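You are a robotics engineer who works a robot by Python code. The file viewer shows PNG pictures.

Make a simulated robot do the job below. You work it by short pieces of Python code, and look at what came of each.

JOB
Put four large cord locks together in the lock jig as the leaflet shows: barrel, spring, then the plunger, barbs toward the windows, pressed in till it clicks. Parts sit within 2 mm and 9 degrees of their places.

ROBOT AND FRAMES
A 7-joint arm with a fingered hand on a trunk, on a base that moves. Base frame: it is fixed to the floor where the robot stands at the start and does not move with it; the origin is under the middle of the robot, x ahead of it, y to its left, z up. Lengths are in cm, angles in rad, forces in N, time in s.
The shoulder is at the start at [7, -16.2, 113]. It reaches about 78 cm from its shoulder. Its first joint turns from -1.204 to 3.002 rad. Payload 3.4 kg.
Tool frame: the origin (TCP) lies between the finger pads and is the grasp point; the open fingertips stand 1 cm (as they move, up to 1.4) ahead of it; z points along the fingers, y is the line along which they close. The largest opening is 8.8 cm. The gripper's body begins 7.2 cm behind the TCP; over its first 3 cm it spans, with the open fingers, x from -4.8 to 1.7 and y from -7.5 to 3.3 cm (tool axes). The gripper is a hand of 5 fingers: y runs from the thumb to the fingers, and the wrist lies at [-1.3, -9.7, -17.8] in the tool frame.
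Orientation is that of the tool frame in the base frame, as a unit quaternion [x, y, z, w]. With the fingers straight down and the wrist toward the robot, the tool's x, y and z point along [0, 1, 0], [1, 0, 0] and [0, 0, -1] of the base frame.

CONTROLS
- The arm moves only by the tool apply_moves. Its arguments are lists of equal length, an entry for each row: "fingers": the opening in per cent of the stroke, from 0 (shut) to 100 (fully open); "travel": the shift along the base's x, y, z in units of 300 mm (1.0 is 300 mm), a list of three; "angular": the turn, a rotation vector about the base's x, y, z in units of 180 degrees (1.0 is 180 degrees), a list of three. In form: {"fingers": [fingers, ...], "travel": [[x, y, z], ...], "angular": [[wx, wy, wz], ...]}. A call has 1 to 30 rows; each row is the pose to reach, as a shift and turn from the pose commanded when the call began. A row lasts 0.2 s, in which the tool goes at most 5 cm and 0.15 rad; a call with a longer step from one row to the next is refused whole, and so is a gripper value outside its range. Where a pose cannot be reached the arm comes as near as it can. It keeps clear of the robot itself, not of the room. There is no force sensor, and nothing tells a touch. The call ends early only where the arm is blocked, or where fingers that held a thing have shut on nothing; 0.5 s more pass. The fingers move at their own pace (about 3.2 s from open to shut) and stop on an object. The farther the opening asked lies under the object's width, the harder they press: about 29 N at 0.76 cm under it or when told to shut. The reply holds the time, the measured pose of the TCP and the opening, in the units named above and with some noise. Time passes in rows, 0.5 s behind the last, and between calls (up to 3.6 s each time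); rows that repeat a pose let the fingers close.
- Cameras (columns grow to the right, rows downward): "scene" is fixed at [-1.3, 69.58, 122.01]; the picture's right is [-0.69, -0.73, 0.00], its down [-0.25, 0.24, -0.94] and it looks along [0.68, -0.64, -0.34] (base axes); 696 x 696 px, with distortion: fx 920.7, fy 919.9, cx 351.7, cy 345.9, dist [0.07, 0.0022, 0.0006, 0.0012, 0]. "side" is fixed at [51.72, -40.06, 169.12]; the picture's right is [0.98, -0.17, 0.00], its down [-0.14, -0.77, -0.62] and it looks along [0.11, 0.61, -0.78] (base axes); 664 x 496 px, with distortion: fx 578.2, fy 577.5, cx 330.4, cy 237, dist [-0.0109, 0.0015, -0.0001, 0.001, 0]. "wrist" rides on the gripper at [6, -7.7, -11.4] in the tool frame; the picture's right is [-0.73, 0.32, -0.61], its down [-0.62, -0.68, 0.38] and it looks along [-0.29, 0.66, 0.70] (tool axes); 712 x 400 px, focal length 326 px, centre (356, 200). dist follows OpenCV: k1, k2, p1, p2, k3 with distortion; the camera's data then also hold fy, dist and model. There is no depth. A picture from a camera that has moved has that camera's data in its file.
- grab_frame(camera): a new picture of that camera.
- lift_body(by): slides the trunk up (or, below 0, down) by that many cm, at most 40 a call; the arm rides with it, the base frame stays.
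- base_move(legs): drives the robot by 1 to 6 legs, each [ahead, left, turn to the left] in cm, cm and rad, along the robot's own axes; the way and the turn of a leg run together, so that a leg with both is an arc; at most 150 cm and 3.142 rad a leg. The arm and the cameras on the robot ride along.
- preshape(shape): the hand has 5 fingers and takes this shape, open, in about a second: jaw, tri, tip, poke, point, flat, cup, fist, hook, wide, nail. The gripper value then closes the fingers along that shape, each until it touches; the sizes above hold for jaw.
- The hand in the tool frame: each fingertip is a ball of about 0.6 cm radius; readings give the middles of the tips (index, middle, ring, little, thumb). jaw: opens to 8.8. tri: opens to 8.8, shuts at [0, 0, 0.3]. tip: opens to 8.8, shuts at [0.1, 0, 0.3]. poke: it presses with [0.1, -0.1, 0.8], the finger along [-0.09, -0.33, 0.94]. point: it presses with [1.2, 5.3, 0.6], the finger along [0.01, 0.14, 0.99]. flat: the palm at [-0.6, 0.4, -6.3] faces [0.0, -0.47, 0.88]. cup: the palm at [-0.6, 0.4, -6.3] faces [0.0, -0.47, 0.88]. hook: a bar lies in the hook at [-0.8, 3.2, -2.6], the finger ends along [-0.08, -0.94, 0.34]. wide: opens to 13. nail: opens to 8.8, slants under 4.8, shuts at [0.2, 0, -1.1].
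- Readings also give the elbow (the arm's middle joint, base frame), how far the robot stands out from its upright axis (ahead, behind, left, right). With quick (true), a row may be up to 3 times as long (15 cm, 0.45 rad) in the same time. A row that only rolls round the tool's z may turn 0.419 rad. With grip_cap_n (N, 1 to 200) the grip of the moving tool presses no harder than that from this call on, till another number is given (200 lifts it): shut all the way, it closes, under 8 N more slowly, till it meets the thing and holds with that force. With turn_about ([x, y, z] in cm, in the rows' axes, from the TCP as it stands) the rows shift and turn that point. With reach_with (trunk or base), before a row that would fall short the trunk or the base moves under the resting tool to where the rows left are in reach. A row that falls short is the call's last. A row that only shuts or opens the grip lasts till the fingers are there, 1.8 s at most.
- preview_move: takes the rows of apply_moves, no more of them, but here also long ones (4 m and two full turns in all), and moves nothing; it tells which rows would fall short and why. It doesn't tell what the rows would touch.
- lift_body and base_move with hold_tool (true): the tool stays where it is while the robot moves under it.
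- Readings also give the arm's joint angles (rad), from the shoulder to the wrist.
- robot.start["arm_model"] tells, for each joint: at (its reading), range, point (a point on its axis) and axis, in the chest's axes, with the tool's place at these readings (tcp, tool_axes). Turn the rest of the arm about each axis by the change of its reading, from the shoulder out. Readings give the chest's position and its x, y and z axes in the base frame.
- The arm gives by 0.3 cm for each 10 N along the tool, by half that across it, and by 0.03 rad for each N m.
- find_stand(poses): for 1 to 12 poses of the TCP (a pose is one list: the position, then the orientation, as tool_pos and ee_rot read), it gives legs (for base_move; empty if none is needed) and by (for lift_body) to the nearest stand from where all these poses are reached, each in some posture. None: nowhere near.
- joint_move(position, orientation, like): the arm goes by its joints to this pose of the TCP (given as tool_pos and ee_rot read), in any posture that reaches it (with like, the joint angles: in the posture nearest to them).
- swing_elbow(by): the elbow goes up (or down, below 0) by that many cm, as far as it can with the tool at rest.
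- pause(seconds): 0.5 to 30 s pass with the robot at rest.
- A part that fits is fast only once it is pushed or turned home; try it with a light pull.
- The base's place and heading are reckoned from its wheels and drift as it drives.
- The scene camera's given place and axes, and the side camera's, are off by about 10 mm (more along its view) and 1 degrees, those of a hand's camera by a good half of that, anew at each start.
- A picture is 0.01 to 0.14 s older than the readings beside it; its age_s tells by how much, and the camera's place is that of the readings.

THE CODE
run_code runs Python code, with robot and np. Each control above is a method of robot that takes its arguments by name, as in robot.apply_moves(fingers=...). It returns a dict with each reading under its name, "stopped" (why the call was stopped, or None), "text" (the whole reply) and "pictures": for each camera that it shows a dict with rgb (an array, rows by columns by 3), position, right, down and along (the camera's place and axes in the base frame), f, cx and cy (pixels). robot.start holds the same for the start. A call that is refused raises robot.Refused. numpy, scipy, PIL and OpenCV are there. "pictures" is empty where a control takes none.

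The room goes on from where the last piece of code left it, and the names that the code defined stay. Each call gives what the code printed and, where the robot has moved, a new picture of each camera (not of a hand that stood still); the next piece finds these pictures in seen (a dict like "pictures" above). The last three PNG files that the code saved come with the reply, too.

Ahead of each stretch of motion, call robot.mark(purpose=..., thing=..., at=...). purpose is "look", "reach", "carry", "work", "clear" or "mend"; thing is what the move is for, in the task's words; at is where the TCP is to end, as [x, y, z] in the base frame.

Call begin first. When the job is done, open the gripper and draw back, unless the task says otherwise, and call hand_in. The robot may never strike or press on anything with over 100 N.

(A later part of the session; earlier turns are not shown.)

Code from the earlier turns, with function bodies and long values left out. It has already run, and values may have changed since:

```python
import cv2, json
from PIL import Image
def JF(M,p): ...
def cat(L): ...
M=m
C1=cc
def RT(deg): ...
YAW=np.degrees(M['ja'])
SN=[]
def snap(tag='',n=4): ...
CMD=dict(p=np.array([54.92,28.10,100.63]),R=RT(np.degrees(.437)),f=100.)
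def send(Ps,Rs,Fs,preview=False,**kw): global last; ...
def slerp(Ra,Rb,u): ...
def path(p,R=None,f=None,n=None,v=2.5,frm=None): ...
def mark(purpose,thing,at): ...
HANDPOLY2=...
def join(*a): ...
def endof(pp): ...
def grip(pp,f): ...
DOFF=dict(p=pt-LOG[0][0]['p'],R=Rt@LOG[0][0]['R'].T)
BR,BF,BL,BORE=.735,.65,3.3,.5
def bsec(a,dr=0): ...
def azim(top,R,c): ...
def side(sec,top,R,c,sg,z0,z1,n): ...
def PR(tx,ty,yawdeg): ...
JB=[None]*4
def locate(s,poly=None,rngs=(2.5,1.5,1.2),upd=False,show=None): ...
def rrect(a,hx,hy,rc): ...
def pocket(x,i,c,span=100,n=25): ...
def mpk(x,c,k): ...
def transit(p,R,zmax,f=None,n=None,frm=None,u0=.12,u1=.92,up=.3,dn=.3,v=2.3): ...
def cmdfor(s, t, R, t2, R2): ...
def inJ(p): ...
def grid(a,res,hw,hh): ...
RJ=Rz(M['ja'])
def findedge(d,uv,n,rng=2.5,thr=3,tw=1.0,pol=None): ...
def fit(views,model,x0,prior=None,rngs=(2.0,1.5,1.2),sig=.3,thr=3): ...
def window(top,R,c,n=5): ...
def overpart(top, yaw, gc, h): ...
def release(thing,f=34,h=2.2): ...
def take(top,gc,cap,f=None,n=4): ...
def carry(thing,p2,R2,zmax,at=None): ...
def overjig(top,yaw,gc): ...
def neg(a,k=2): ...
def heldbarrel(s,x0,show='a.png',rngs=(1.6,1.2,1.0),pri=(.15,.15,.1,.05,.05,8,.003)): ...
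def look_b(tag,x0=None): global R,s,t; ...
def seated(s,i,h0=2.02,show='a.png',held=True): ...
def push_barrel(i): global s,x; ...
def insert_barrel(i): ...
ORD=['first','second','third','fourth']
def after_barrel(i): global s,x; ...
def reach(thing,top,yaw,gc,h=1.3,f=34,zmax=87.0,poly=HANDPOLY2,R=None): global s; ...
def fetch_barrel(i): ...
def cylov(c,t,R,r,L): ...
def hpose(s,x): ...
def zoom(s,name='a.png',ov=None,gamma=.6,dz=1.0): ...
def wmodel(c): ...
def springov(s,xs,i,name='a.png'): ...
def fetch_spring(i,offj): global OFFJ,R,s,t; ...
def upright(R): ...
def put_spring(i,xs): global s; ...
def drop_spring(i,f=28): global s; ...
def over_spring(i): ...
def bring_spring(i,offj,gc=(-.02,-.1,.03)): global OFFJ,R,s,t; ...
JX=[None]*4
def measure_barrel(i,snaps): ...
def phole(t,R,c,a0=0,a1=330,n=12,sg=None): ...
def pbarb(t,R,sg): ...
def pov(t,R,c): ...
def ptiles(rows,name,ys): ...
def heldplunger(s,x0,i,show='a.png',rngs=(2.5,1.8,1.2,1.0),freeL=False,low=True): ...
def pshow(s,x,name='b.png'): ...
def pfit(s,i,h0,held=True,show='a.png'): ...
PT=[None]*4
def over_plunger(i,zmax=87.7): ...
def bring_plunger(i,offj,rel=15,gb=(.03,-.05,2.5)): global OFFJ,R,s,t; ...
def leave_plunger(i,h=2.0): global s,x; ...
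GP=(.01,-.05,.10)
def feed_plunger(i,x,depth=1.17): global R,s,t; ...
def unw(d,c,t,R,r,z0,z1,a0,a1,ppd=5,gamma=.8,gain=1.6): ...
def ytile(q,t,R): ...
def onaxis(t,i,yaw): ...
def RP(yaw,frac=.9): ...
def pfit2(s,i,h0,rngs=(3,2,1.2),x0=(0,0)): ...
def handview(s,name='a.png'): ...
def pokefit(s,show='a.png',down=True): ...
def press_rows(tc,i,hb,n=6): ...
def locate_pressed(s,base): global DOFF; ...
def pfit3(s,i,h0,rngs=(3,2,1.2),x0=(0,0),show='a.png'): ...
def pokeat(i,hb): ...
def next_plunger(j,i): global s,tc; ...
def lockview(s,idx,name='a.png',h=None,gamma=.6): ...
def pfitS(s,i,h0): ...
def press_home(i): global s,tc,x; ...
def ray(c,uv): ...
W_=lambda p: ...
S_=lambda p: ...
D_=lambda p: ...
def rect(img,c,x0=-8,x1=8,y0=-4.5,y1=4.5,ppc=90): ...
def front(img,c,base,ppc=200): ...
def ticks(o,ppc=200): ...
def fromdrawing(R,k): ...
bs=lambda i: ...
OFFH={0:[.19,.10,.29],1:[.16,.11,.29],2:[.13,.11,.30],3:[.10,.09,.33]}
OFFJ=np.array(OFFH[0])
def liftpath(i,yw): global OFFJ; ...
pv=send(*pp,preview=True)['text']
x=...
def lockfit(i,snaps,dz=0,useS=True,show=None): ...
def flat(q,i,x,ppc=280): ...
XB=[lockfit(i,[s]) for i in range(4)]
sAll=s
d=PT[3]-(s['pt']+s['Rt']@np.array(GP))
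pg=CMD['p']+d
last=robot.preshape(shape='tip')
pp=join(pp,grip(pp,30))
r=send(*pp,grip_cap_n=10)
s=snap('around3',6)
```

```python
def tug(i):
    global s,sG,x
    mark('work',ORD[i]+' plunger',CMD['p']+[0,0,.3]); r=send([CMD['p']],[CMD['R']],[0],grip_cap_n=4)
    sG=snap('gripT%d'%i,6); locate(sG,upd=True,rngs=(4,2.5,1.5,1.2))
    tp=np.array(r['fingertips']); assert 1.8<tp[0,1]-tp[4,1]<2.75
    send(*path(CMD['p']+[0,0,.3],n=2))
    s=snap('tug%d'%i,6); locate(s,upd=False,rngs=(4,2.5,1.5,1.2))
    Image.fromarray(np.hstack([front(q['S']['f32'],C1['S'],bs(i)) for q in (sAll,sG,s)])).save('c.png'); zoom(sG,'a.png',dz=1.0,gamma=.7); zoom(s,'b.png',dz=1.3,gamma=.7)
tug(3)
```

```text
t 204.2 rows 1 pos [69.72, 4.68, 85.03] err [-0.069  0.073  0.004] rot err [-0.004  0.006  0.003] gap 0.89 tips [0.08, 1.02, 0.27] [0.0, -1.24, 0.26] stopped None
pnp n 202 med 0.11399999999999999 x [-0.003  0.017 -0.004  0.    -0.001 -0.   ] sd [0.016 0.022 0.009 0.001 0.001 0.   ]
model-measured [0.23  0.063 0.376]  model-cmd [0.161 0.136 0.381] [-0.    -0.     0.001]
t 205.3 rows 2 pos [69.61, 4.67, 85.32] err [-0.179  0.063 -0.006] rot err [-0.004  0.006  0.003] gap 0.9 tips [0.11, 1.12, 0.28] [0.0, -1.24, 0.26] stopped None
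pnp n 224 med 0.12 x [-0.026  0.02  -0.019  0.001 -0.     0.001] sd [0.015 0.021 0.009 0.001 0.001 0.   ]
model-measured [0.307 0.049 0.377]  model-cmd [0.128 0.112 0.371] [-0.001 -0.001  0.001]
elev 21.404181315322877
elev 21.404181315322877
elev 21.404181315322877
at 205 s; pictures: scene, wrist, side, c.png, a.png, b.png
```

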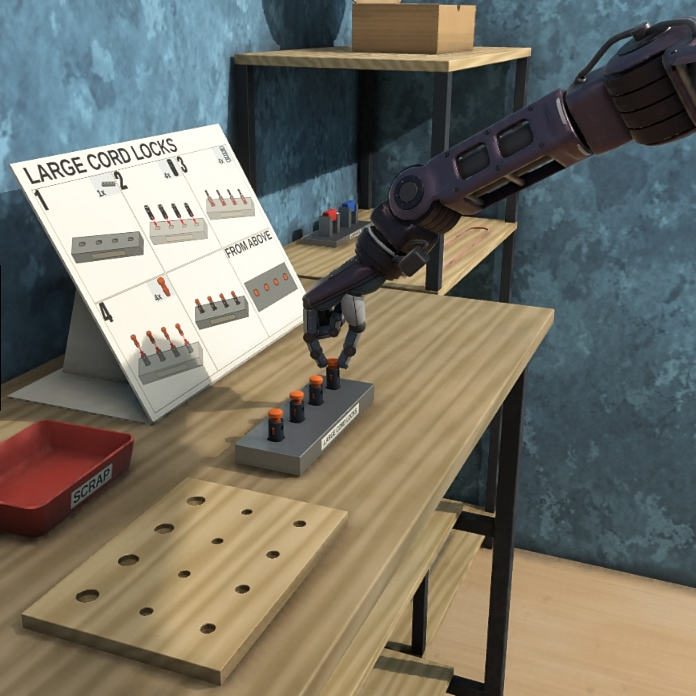

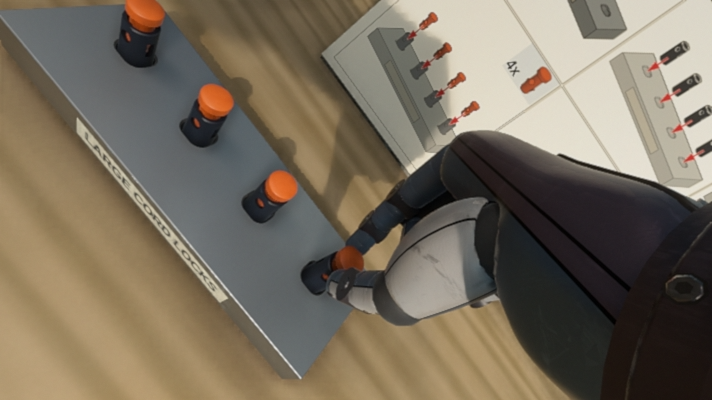

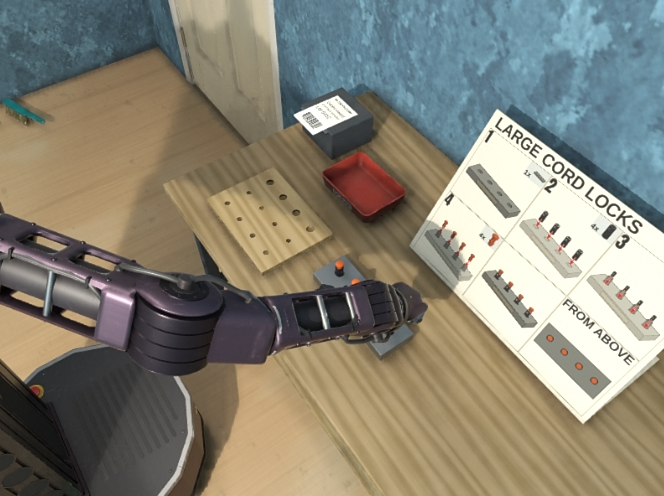

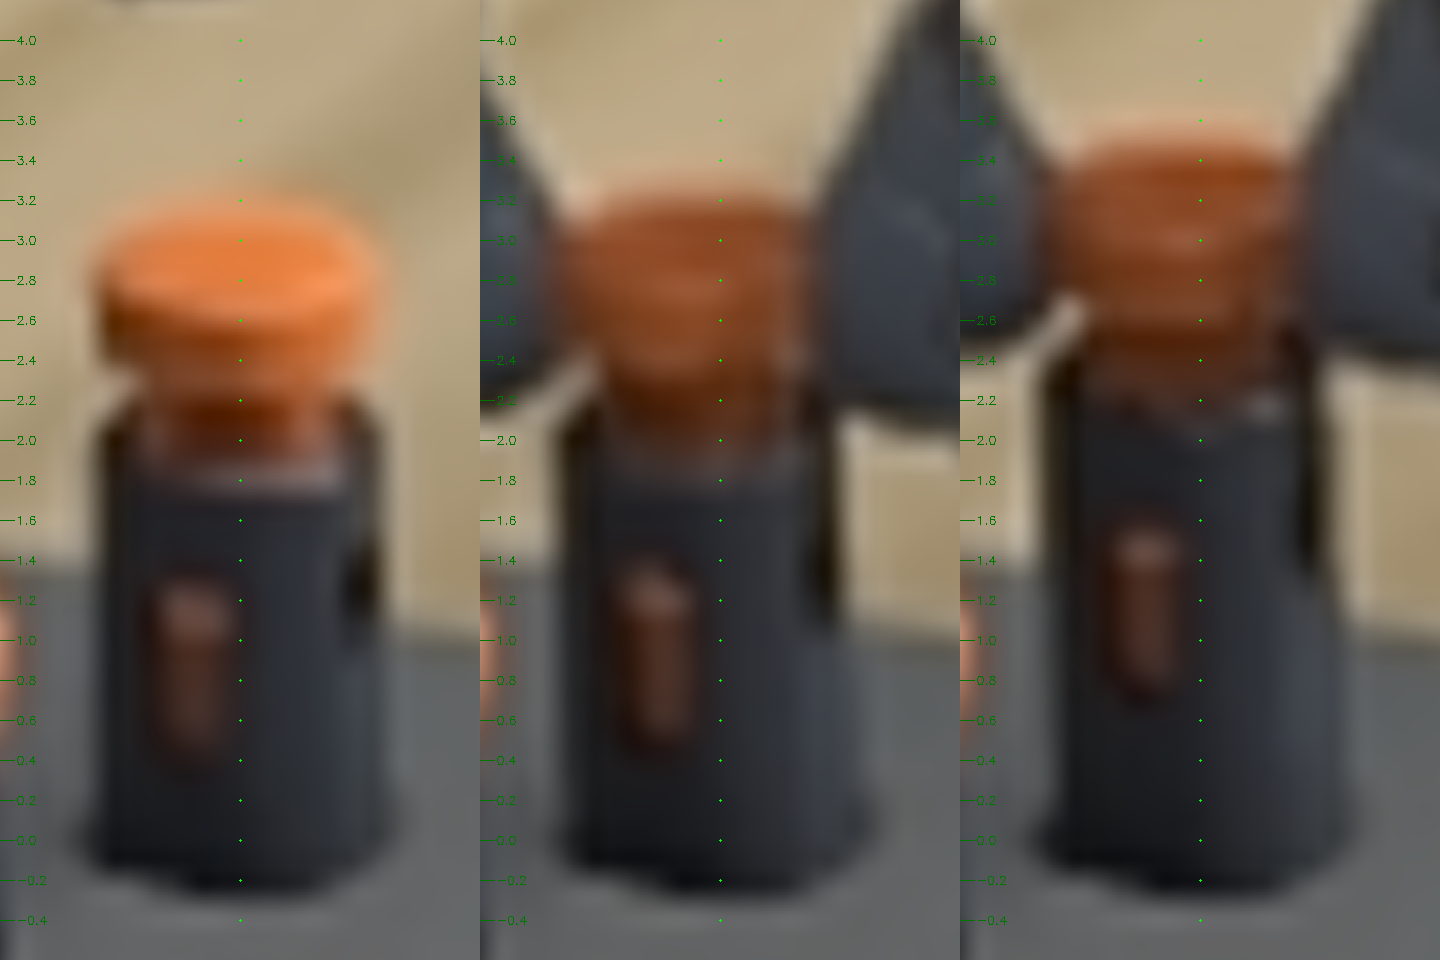

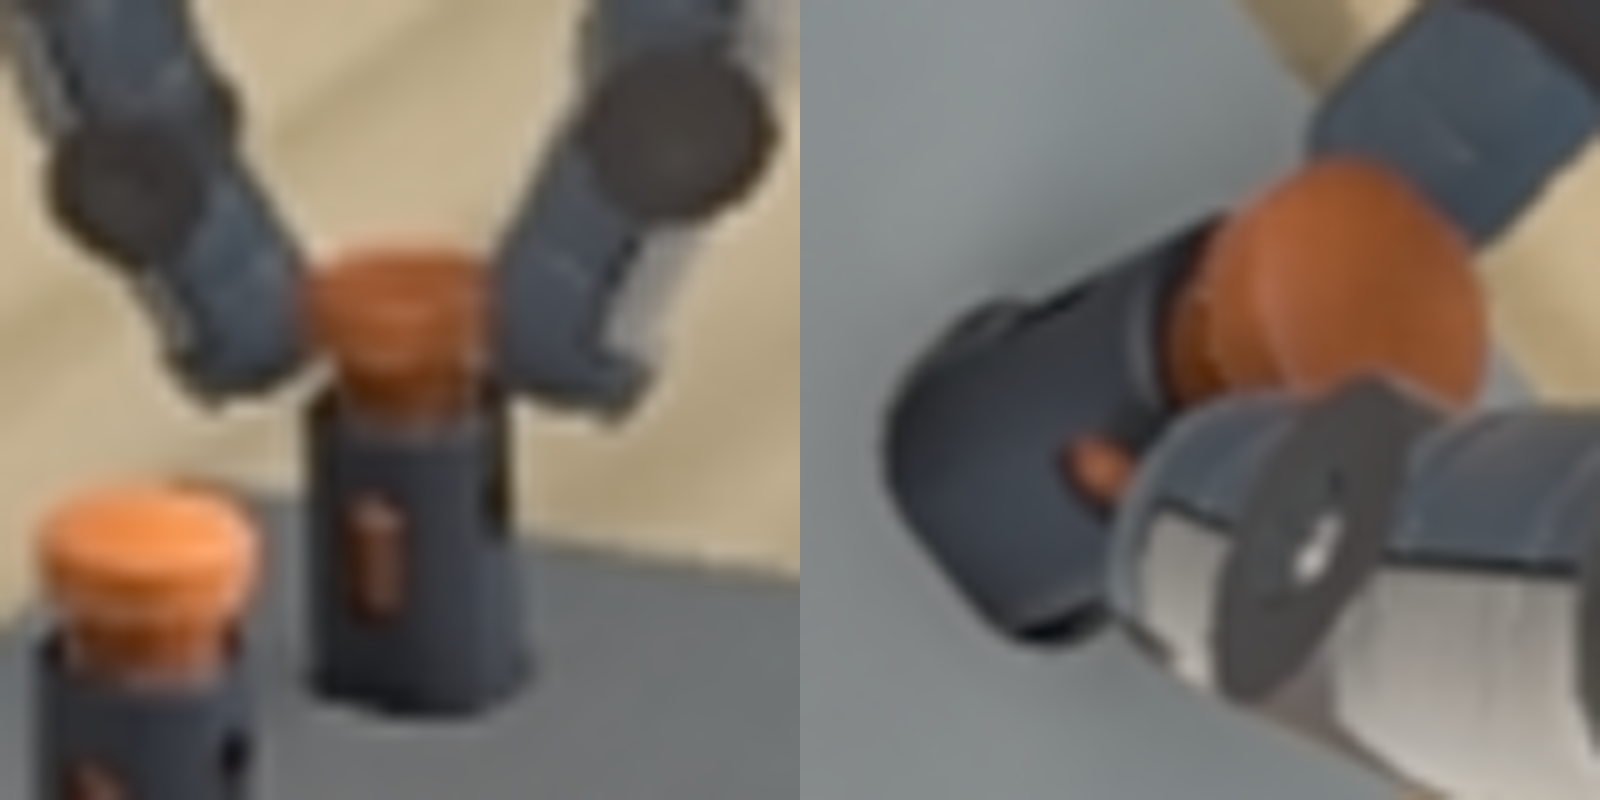

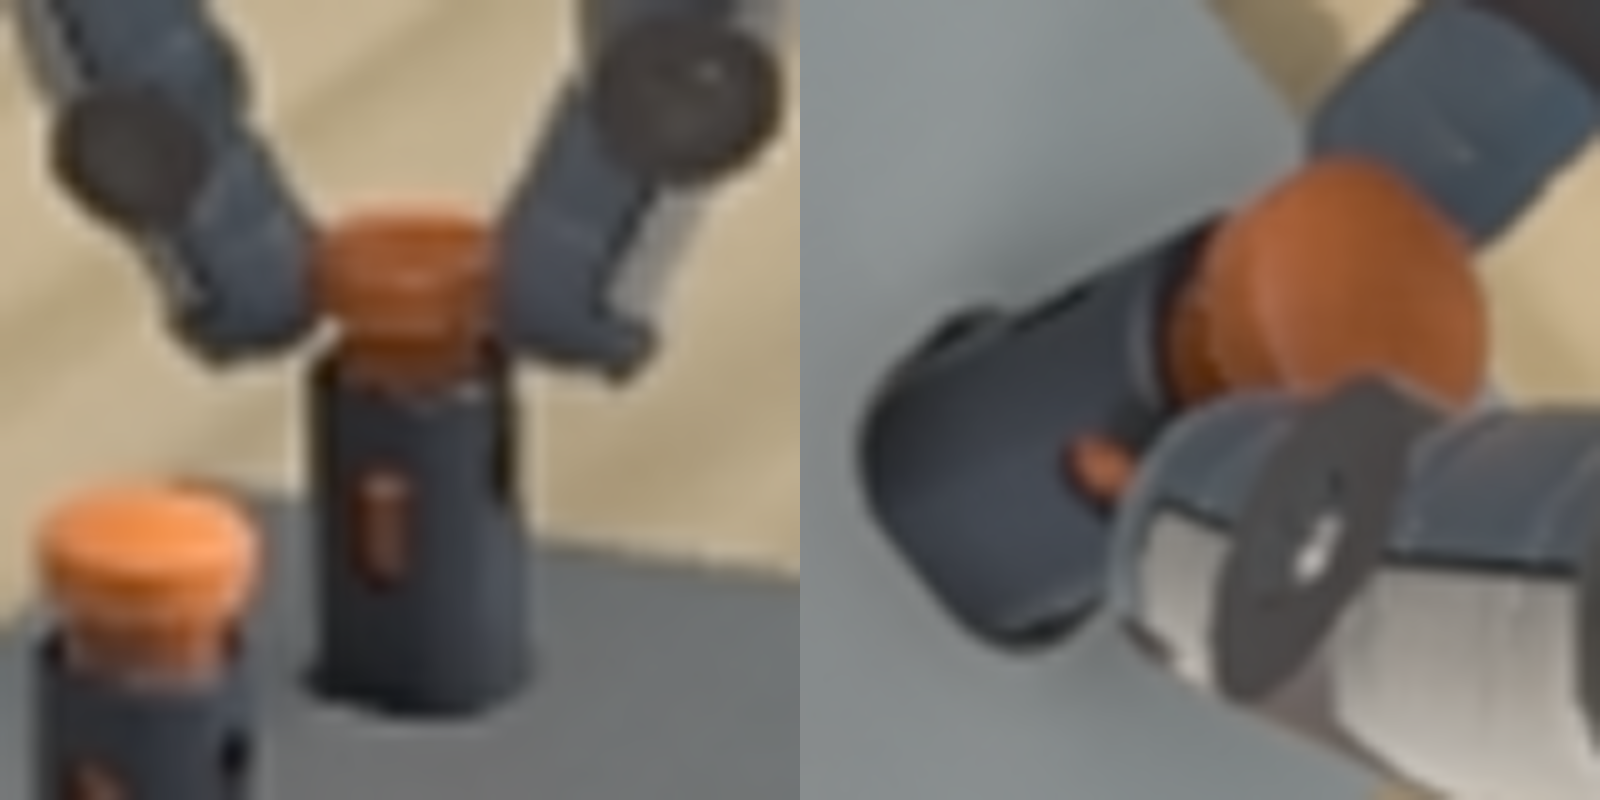

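```python
GT=np.array([.04,.0,.1])
def seat_and_next(i,j,dxy=(0,0)):
    global s,OFFJ
    pp=path(CMD['p']+RJ@[dxy[0],dxy[1],-.42],n=3); mark('work',ORD[i]+' plunger',pp[0][-1]); pp=join(pp,grip(pp,33)); send(*pp)
    if j is None: return
    OFFJ=DOFF['p']+np.array(OFFH[j])-OFFH[i]; p2=overjig(PT[j],YAW+16,GT); p0=CMD['p']
    Ps=[p0+(p2-p0)*w+[0,0,h] for w,h in ((0,.5),(.1,1.1),(.36,1.4),(.68,1.4),(.92,1.),(1,.4),(1,0))]; pp=(Ps,[RT(YAW+16)]*7,[33]*7)
    pv=send(*pp,preview=True)['text']; assert pv.startswith('every row'),pv
    mark('reach',ORD[j]+' plunger',p2); r=send(*pp); print(r['joint angles'])
    DOFF.update(p=OFFJ); s=snap('around%d'%j,6); locate(s,HANDPOLY2,upd=True,rngs=(4,2.5,1.5,1.2)); g=s['Rt'].T@(PT[j]-s['pt']); print('top in tool',g); pfitS(s,i,.88)
    zoom(s,'a.png',dz=1.0,gamma=.7); lockview(s,[i],'b.png'); return g
g=seat_and_next(3,2,(-.05,0)); sA2=s
Image.fromarray(np.hstack([front(q['S']['f32'],C1['S'],bs(3)) for q in (sAll,s)])).save('c.png')
```

```text
t 207.3 rows 4 pos [69.61, 4.76, 84.99] err [-0.133  0.174  0.084] rot err [-0.004  0.006  0.003] gap 2.7 tips [0.0, 1.95, 0.41] [0.01, -2.19, 0.26] stopped None
t 209.1 rows 7 pos [67.57, 8.89, 85.1] err [-0.093 -0.011  0.065] rot err [-0.002  0.005  0.   ] gap 2.7 tips [0.0, 1.95, 0.41] [0.01, -2.19, 0.26] stopped None
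[1.525, 1.002, -2.199, 1.208, 2.087, -0.318, -0.37]
pnp n 215 med 0.087 x [-0.045 -0.028  0.015  0.001  0.    -0.001] sd [0.019 0.016 0.005 0.001 0.001 0.   ]
model-measured [0.256 0.19  0.25 ]  model-cmd [0.163 0.179 0.315] [-0.001  0.     0.   ]
top in tool [0.004 0.007 0.064]
plunger 4 top (scene only) [0.05  0.    0.804] [0.026 0.005 0.019]
elev 21.404181315322877
elev 21.404181315322877
at 209 s; pictures: scene, wrist, side, a.png, b.png, c.png
```

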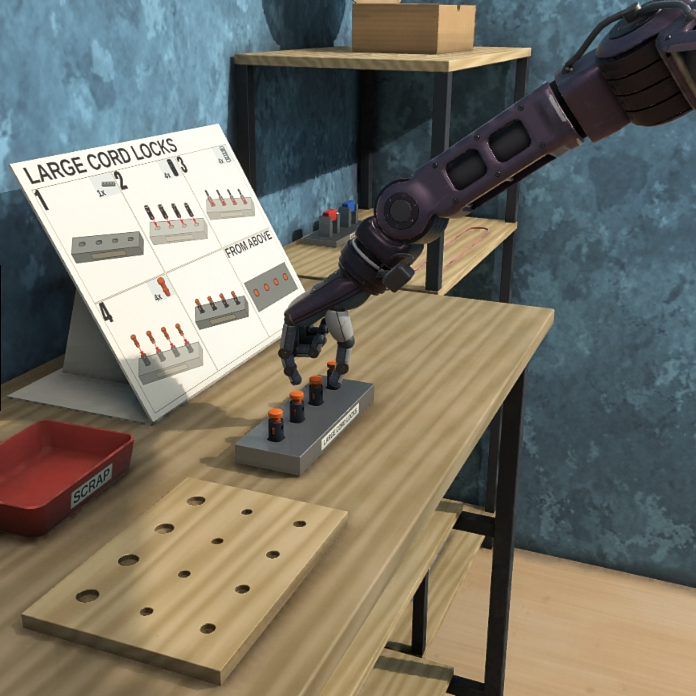

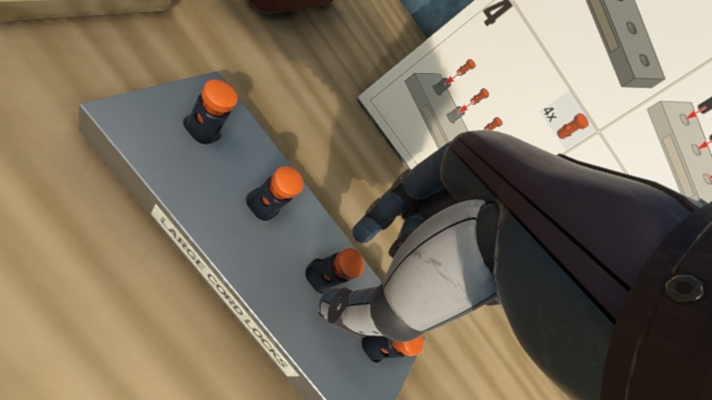

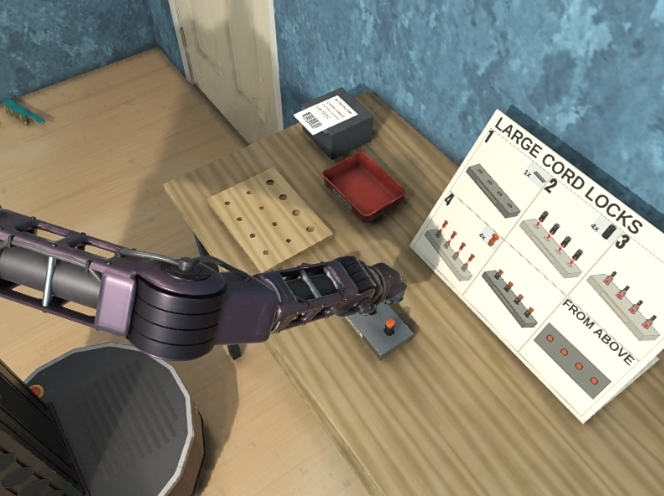

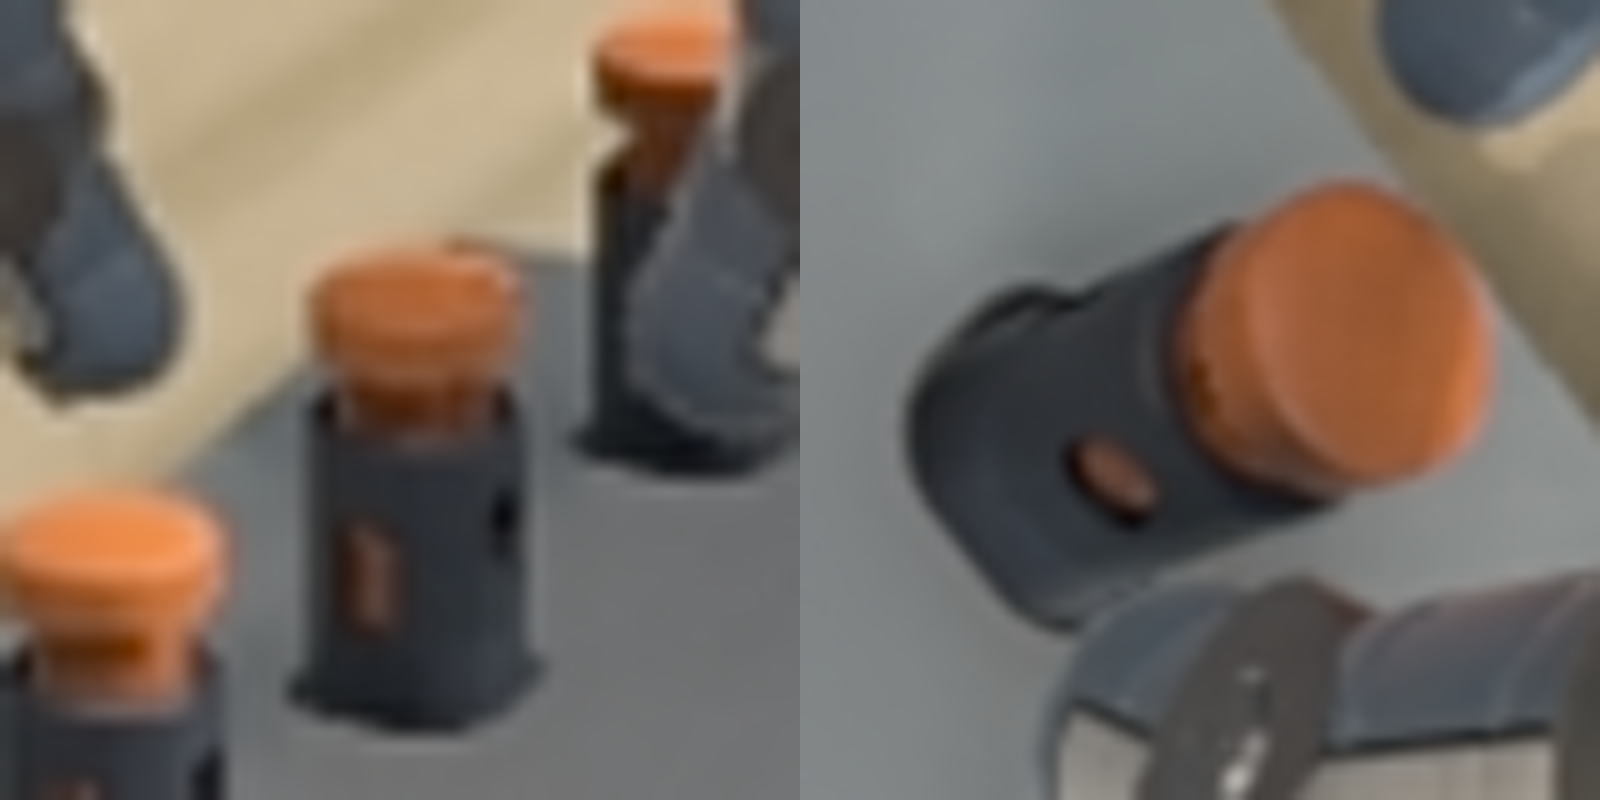

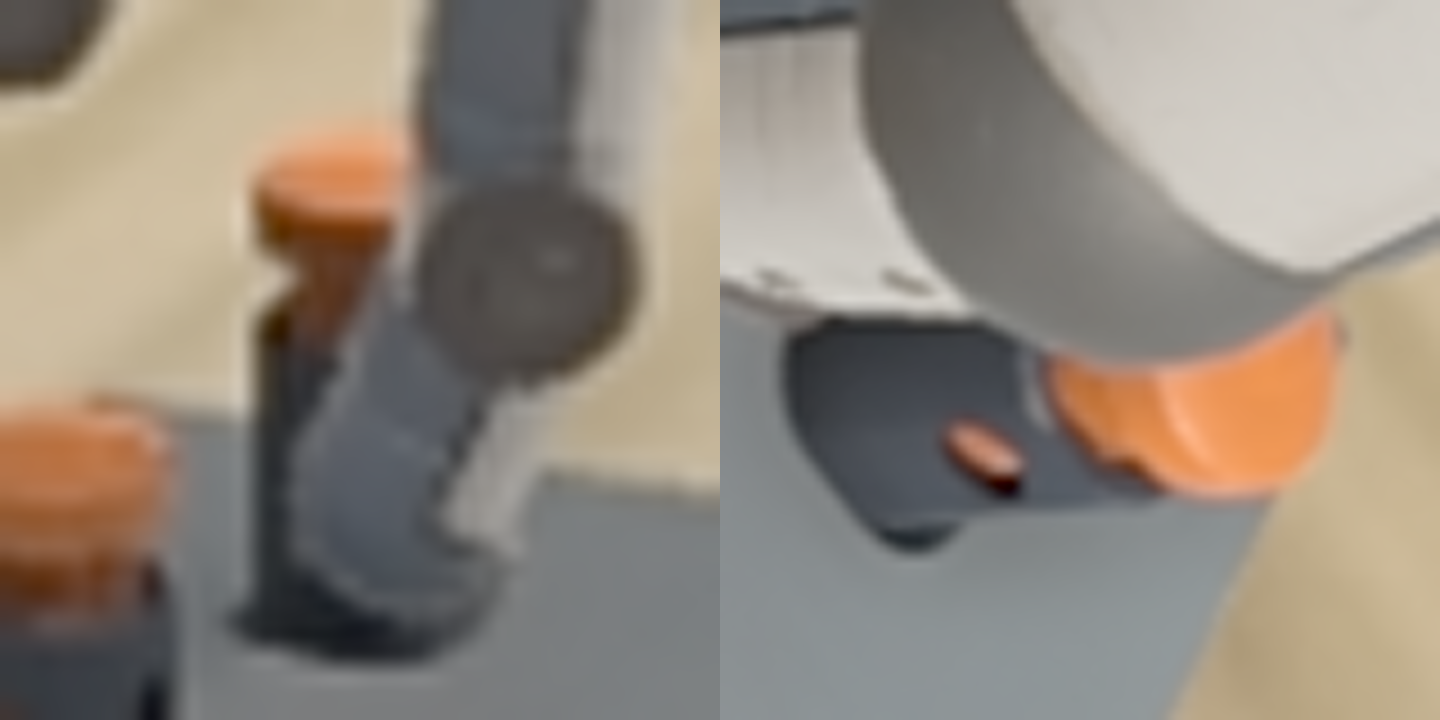

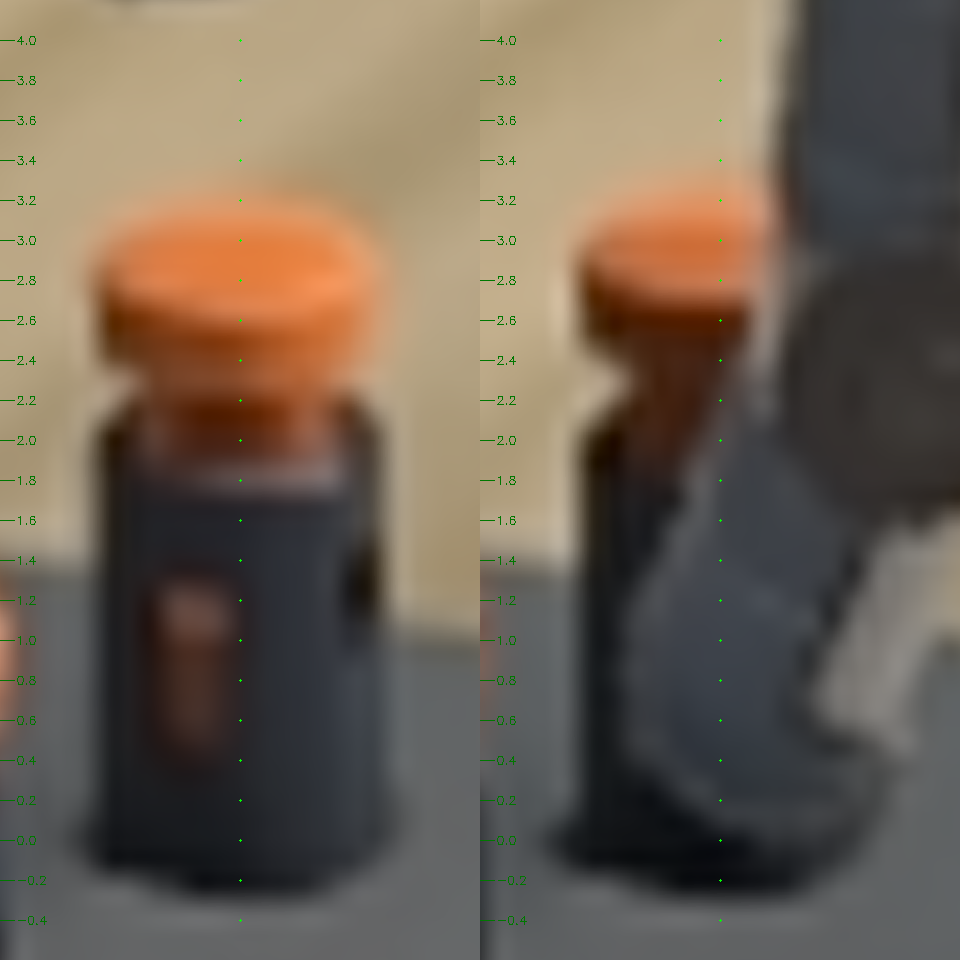

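```python
tug(2)
def hop(j,yw,frm):
    p2=PT[j]-(DOFF['p']+np.array(OFFH[j])-OFFH[2])-RT(YAW+yw)@GT; p0=frm['p']; W=((0,.5),(.1,1.1),(.36,1.4),(.68,1.4),(.92,1.),(1,.4),(1,0))
    return [p0+(p2-p0)*w+[0,0,h] for w,h in W],[slerp(frm['R'],RT(YAW+yw),w) for w,h in W],[33]*7
for y1,y0 in ((16,16),(25,35),(8,0),(16,30),(0,0)):
    a=hop(1,y1,CMD); b=hop(0,y0,endof(a)); print(y1,y0,send(*join(a,b),preview=True)['text'].split('\n')[0][:160])
```

```text
t 210.7 rows 1 pos [67.58, 8.89, 85.12] err [-0.083 -0.011  0.085] rot err [-0.     0.004  0.003] gap 0.39 tips [-0.06, 1.0, 0.34] [-0.06, -1.21, 0.26] stopped None
pnp n 192 med 0.072 x [-0.003  0.008 -0.012 -0.001 -0.001  0.001] sd [0.021 0.017 0.005 0.001 0.001 0.   ]
model-measured [0.254 0.191 0.25 ]  model-cmd [0.171 0.18  0.335] [-0.001 -0.001  0.001]
t 211.5 rows 2 pos [67.63, 9.15, 85.45] err [-0.033  0.249  0.115] rot err [-0.     0.004  0.003] gap 0.39 tips [-0.06, 1.0, 0.34] [-0.06, -1.21, 0.26] stopped None
pnp n 214 med 0.081 x [-0.01  -0.002 -0.006 -0.001  0.     0.001] sd [0.017 0.016 0.005 0.001 0.001 0.   ]
model-measured [ 0.196 -0.048  0.222]  model-cmd [0.162 0.201 0.337] [-0.    -0.002  0.002]
elev 22.331749437437026
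elev 22.331749437437026
elev 22.331749437437026
16 16 every row is in reach
25 35 every row is in reach
8 0 every row is in reach
16 30 every row is in reach
0 0 every row is in reach
at 212 s; pictures: scene, wrist, side, c.png, a.png, b.png
```

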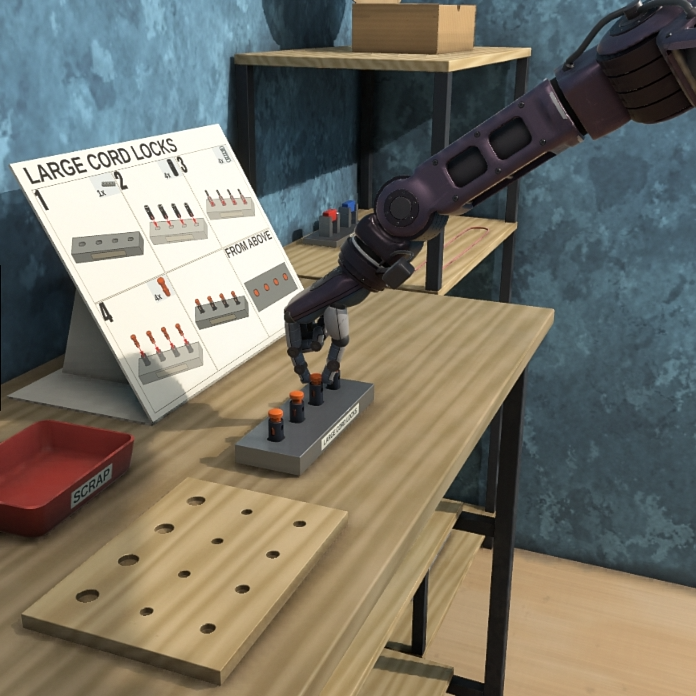

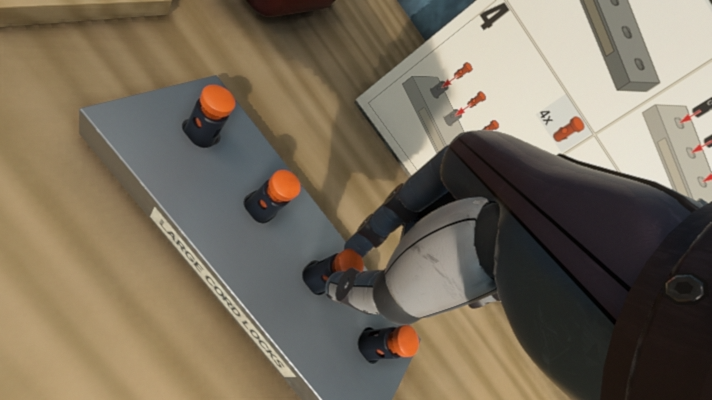

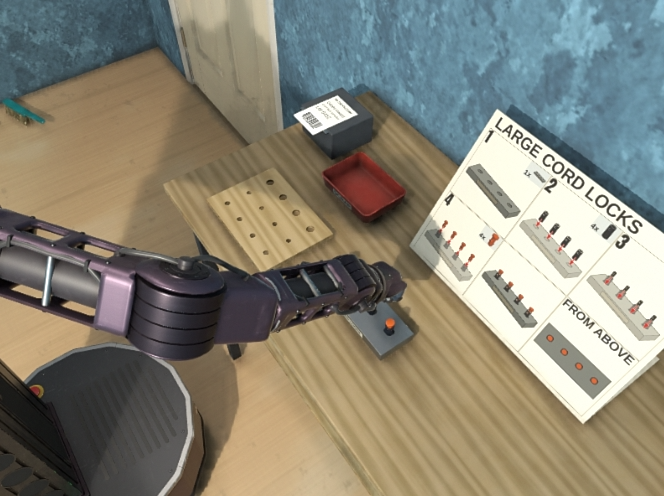

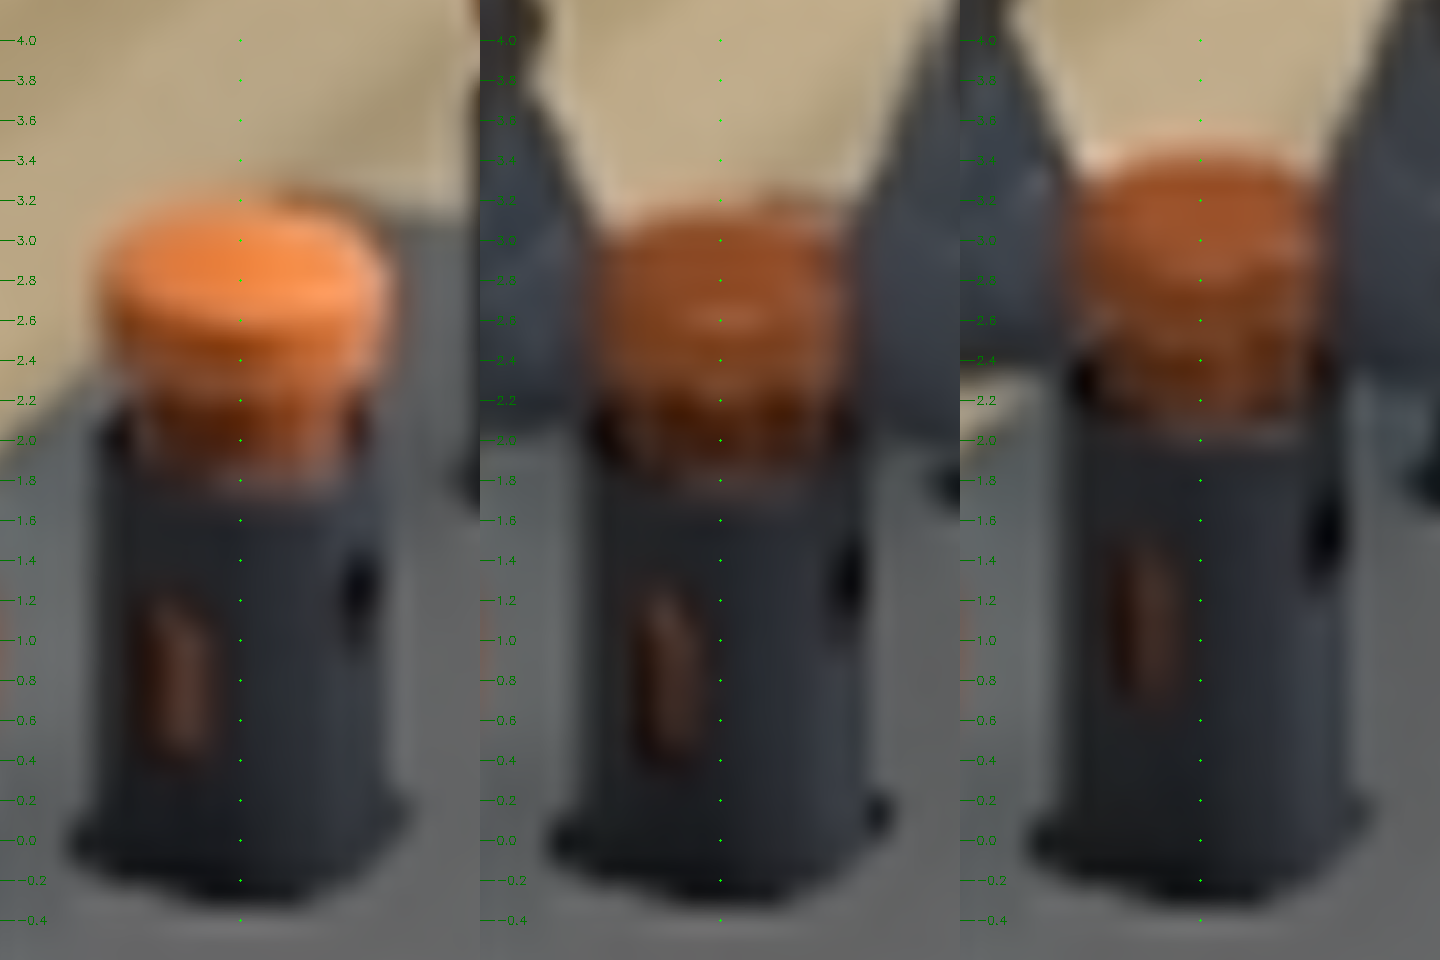

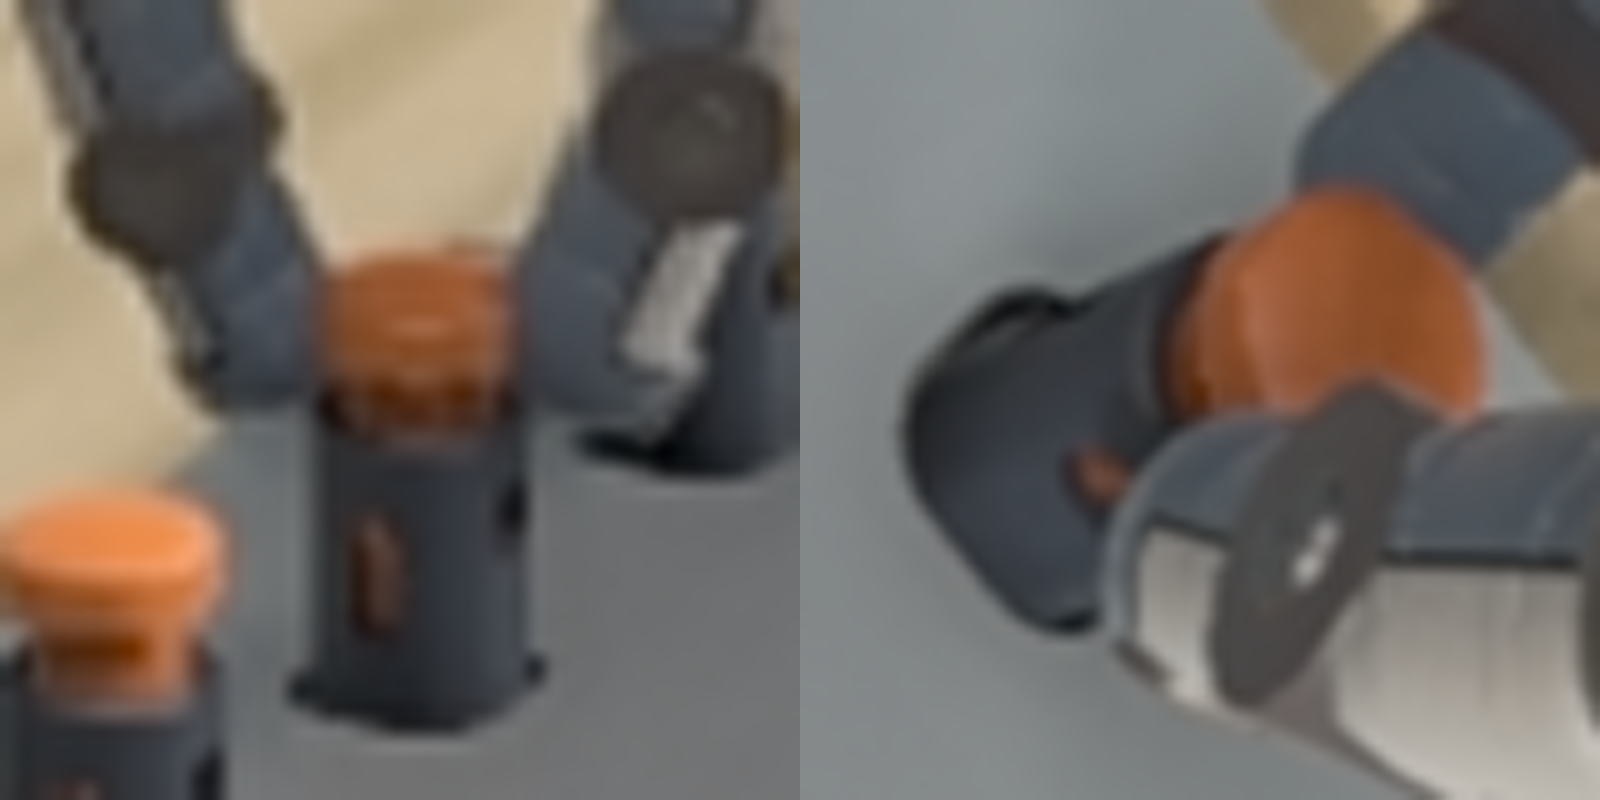

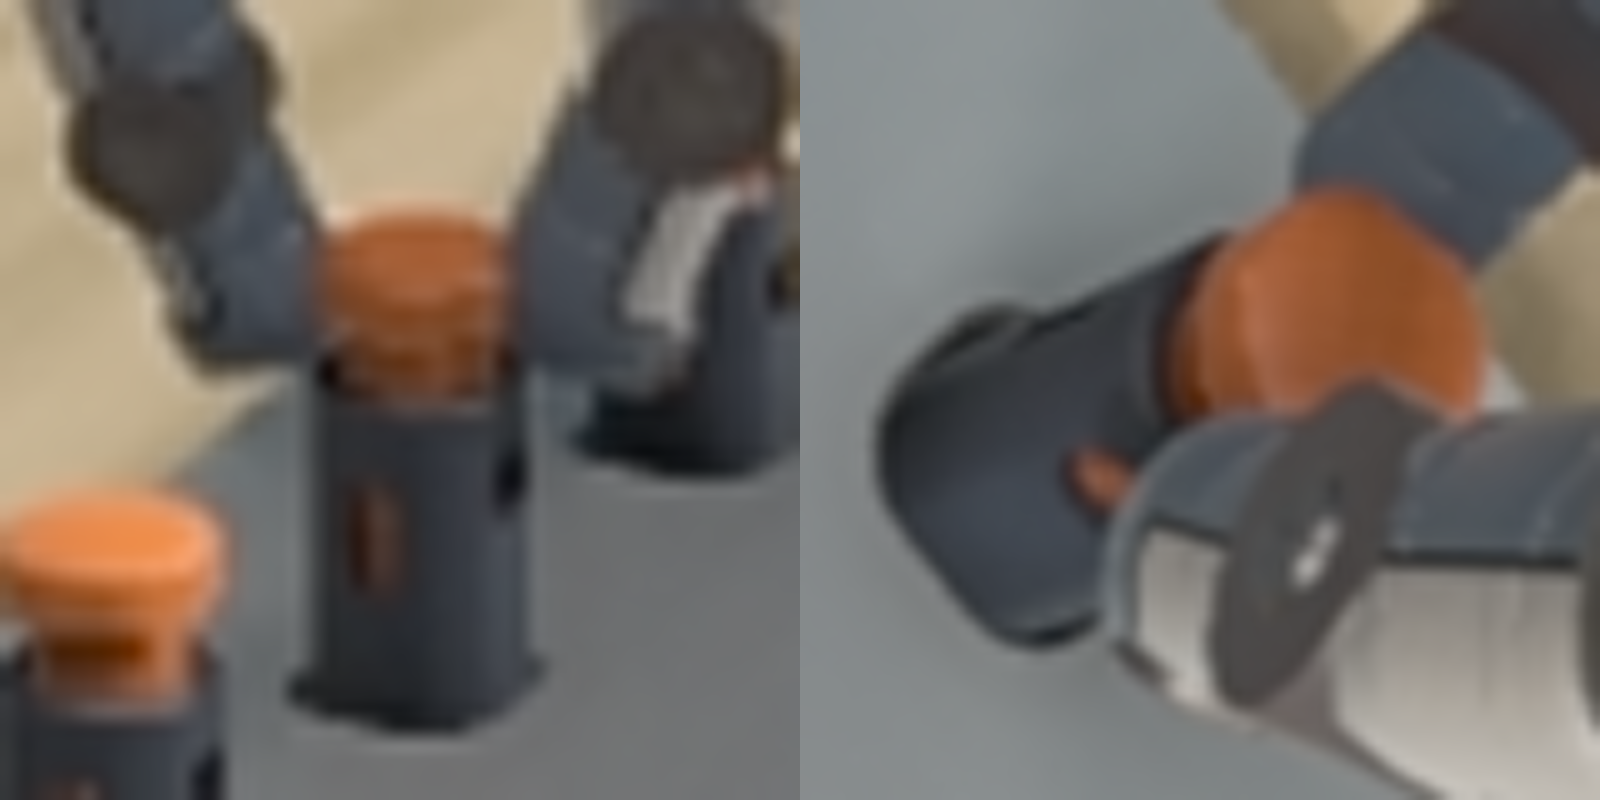

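```python
sT2=s
g=seat_and_next(2,1); sA1=s; assert np.abs(g-GT).max()<.15
tug(1)
lockview(sT2,[3],'a.png')
```

```text
t 213.4 rows 4 pos [67.69, 8.95, 85.0] err [0.027 0.049 0.085] rot err [-0.     0.004  0.003] gap 3.01 tips [-0.06, 2.13, 0.42] [0.0, -2.13, 0.22] stopped None
t 215.2 rows 7 pos [65.58, 13.52, 85.21] err [-0.07   0.246  0.077] rot err [-0.     0.004  0.003] gap 2.95 tips [-0.06, 2.13, 0.42] [0.0, -2.13, 0.22] stopped None
[1.517, 0.988, -2.14, 1.358, 1.546, -0.326, 0.185]
pnp n 231 med 0.081 x [-0.006 -0.092  0.017  0.     0.001 -0.001] sd [0.014 0.013 0.007 0.001 0.001 0.   ]
model-measured [0.274 0.027 0.256]  model-cmd [0.203 0.273 0.333] [-0.    -0.     0.001]
top in tool [-0.028 -0.062  0.108]
plunger 3 top (scene only) [0.005 0.    0.871] [0.022 0.005 0.019]
t 216.7 rows 1 pos [65.57, 13.51, 85.21] err [-0.08   0.236  0.077] rot err [-0.     0.004  0.003] gap 0.69 tips [0.1, 0.95, 0.36] [-0.11, -1.31, 0.26] stopped None
pnp n 211 med 0.072 x [-0.003  0.01  -0.01  -0.    -0.    -0.   ] sd [0.014 0.013 0.007 0.001 0.001 0.   ]
model-measured [0.278 0.03  0.261]  model-cmd [0.197 0.266 0.338] [ 0.    -0.     0.001]
t 218.1 rows 2 pos [65.5, 13.4, 85.53] err [-0.15   0.126  0.097] rot err [-0.     0.004  0.003] gap 0.71 tips [0.1, 0.95, 0.36] [-0.04, -1.29, 0.09] stopped None
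pnp n 212 med 0.081 x [-0.029  0.054 -0.032 -0.    -0.     0.   ] sd [0.015 0.013 0.008 0.001 0.001 0.   ]
model-measured [0.306 0.095 0.23 ]  model-cmd [0.155 0.221 0.327] [ 0.    -0.001  0.001]
elev 23.331121249746403
elev 23.331121249746403
elev 23.331121249746403
at 218 s; pictures: scene, wrist, side, c.png, b.png, a.png
```

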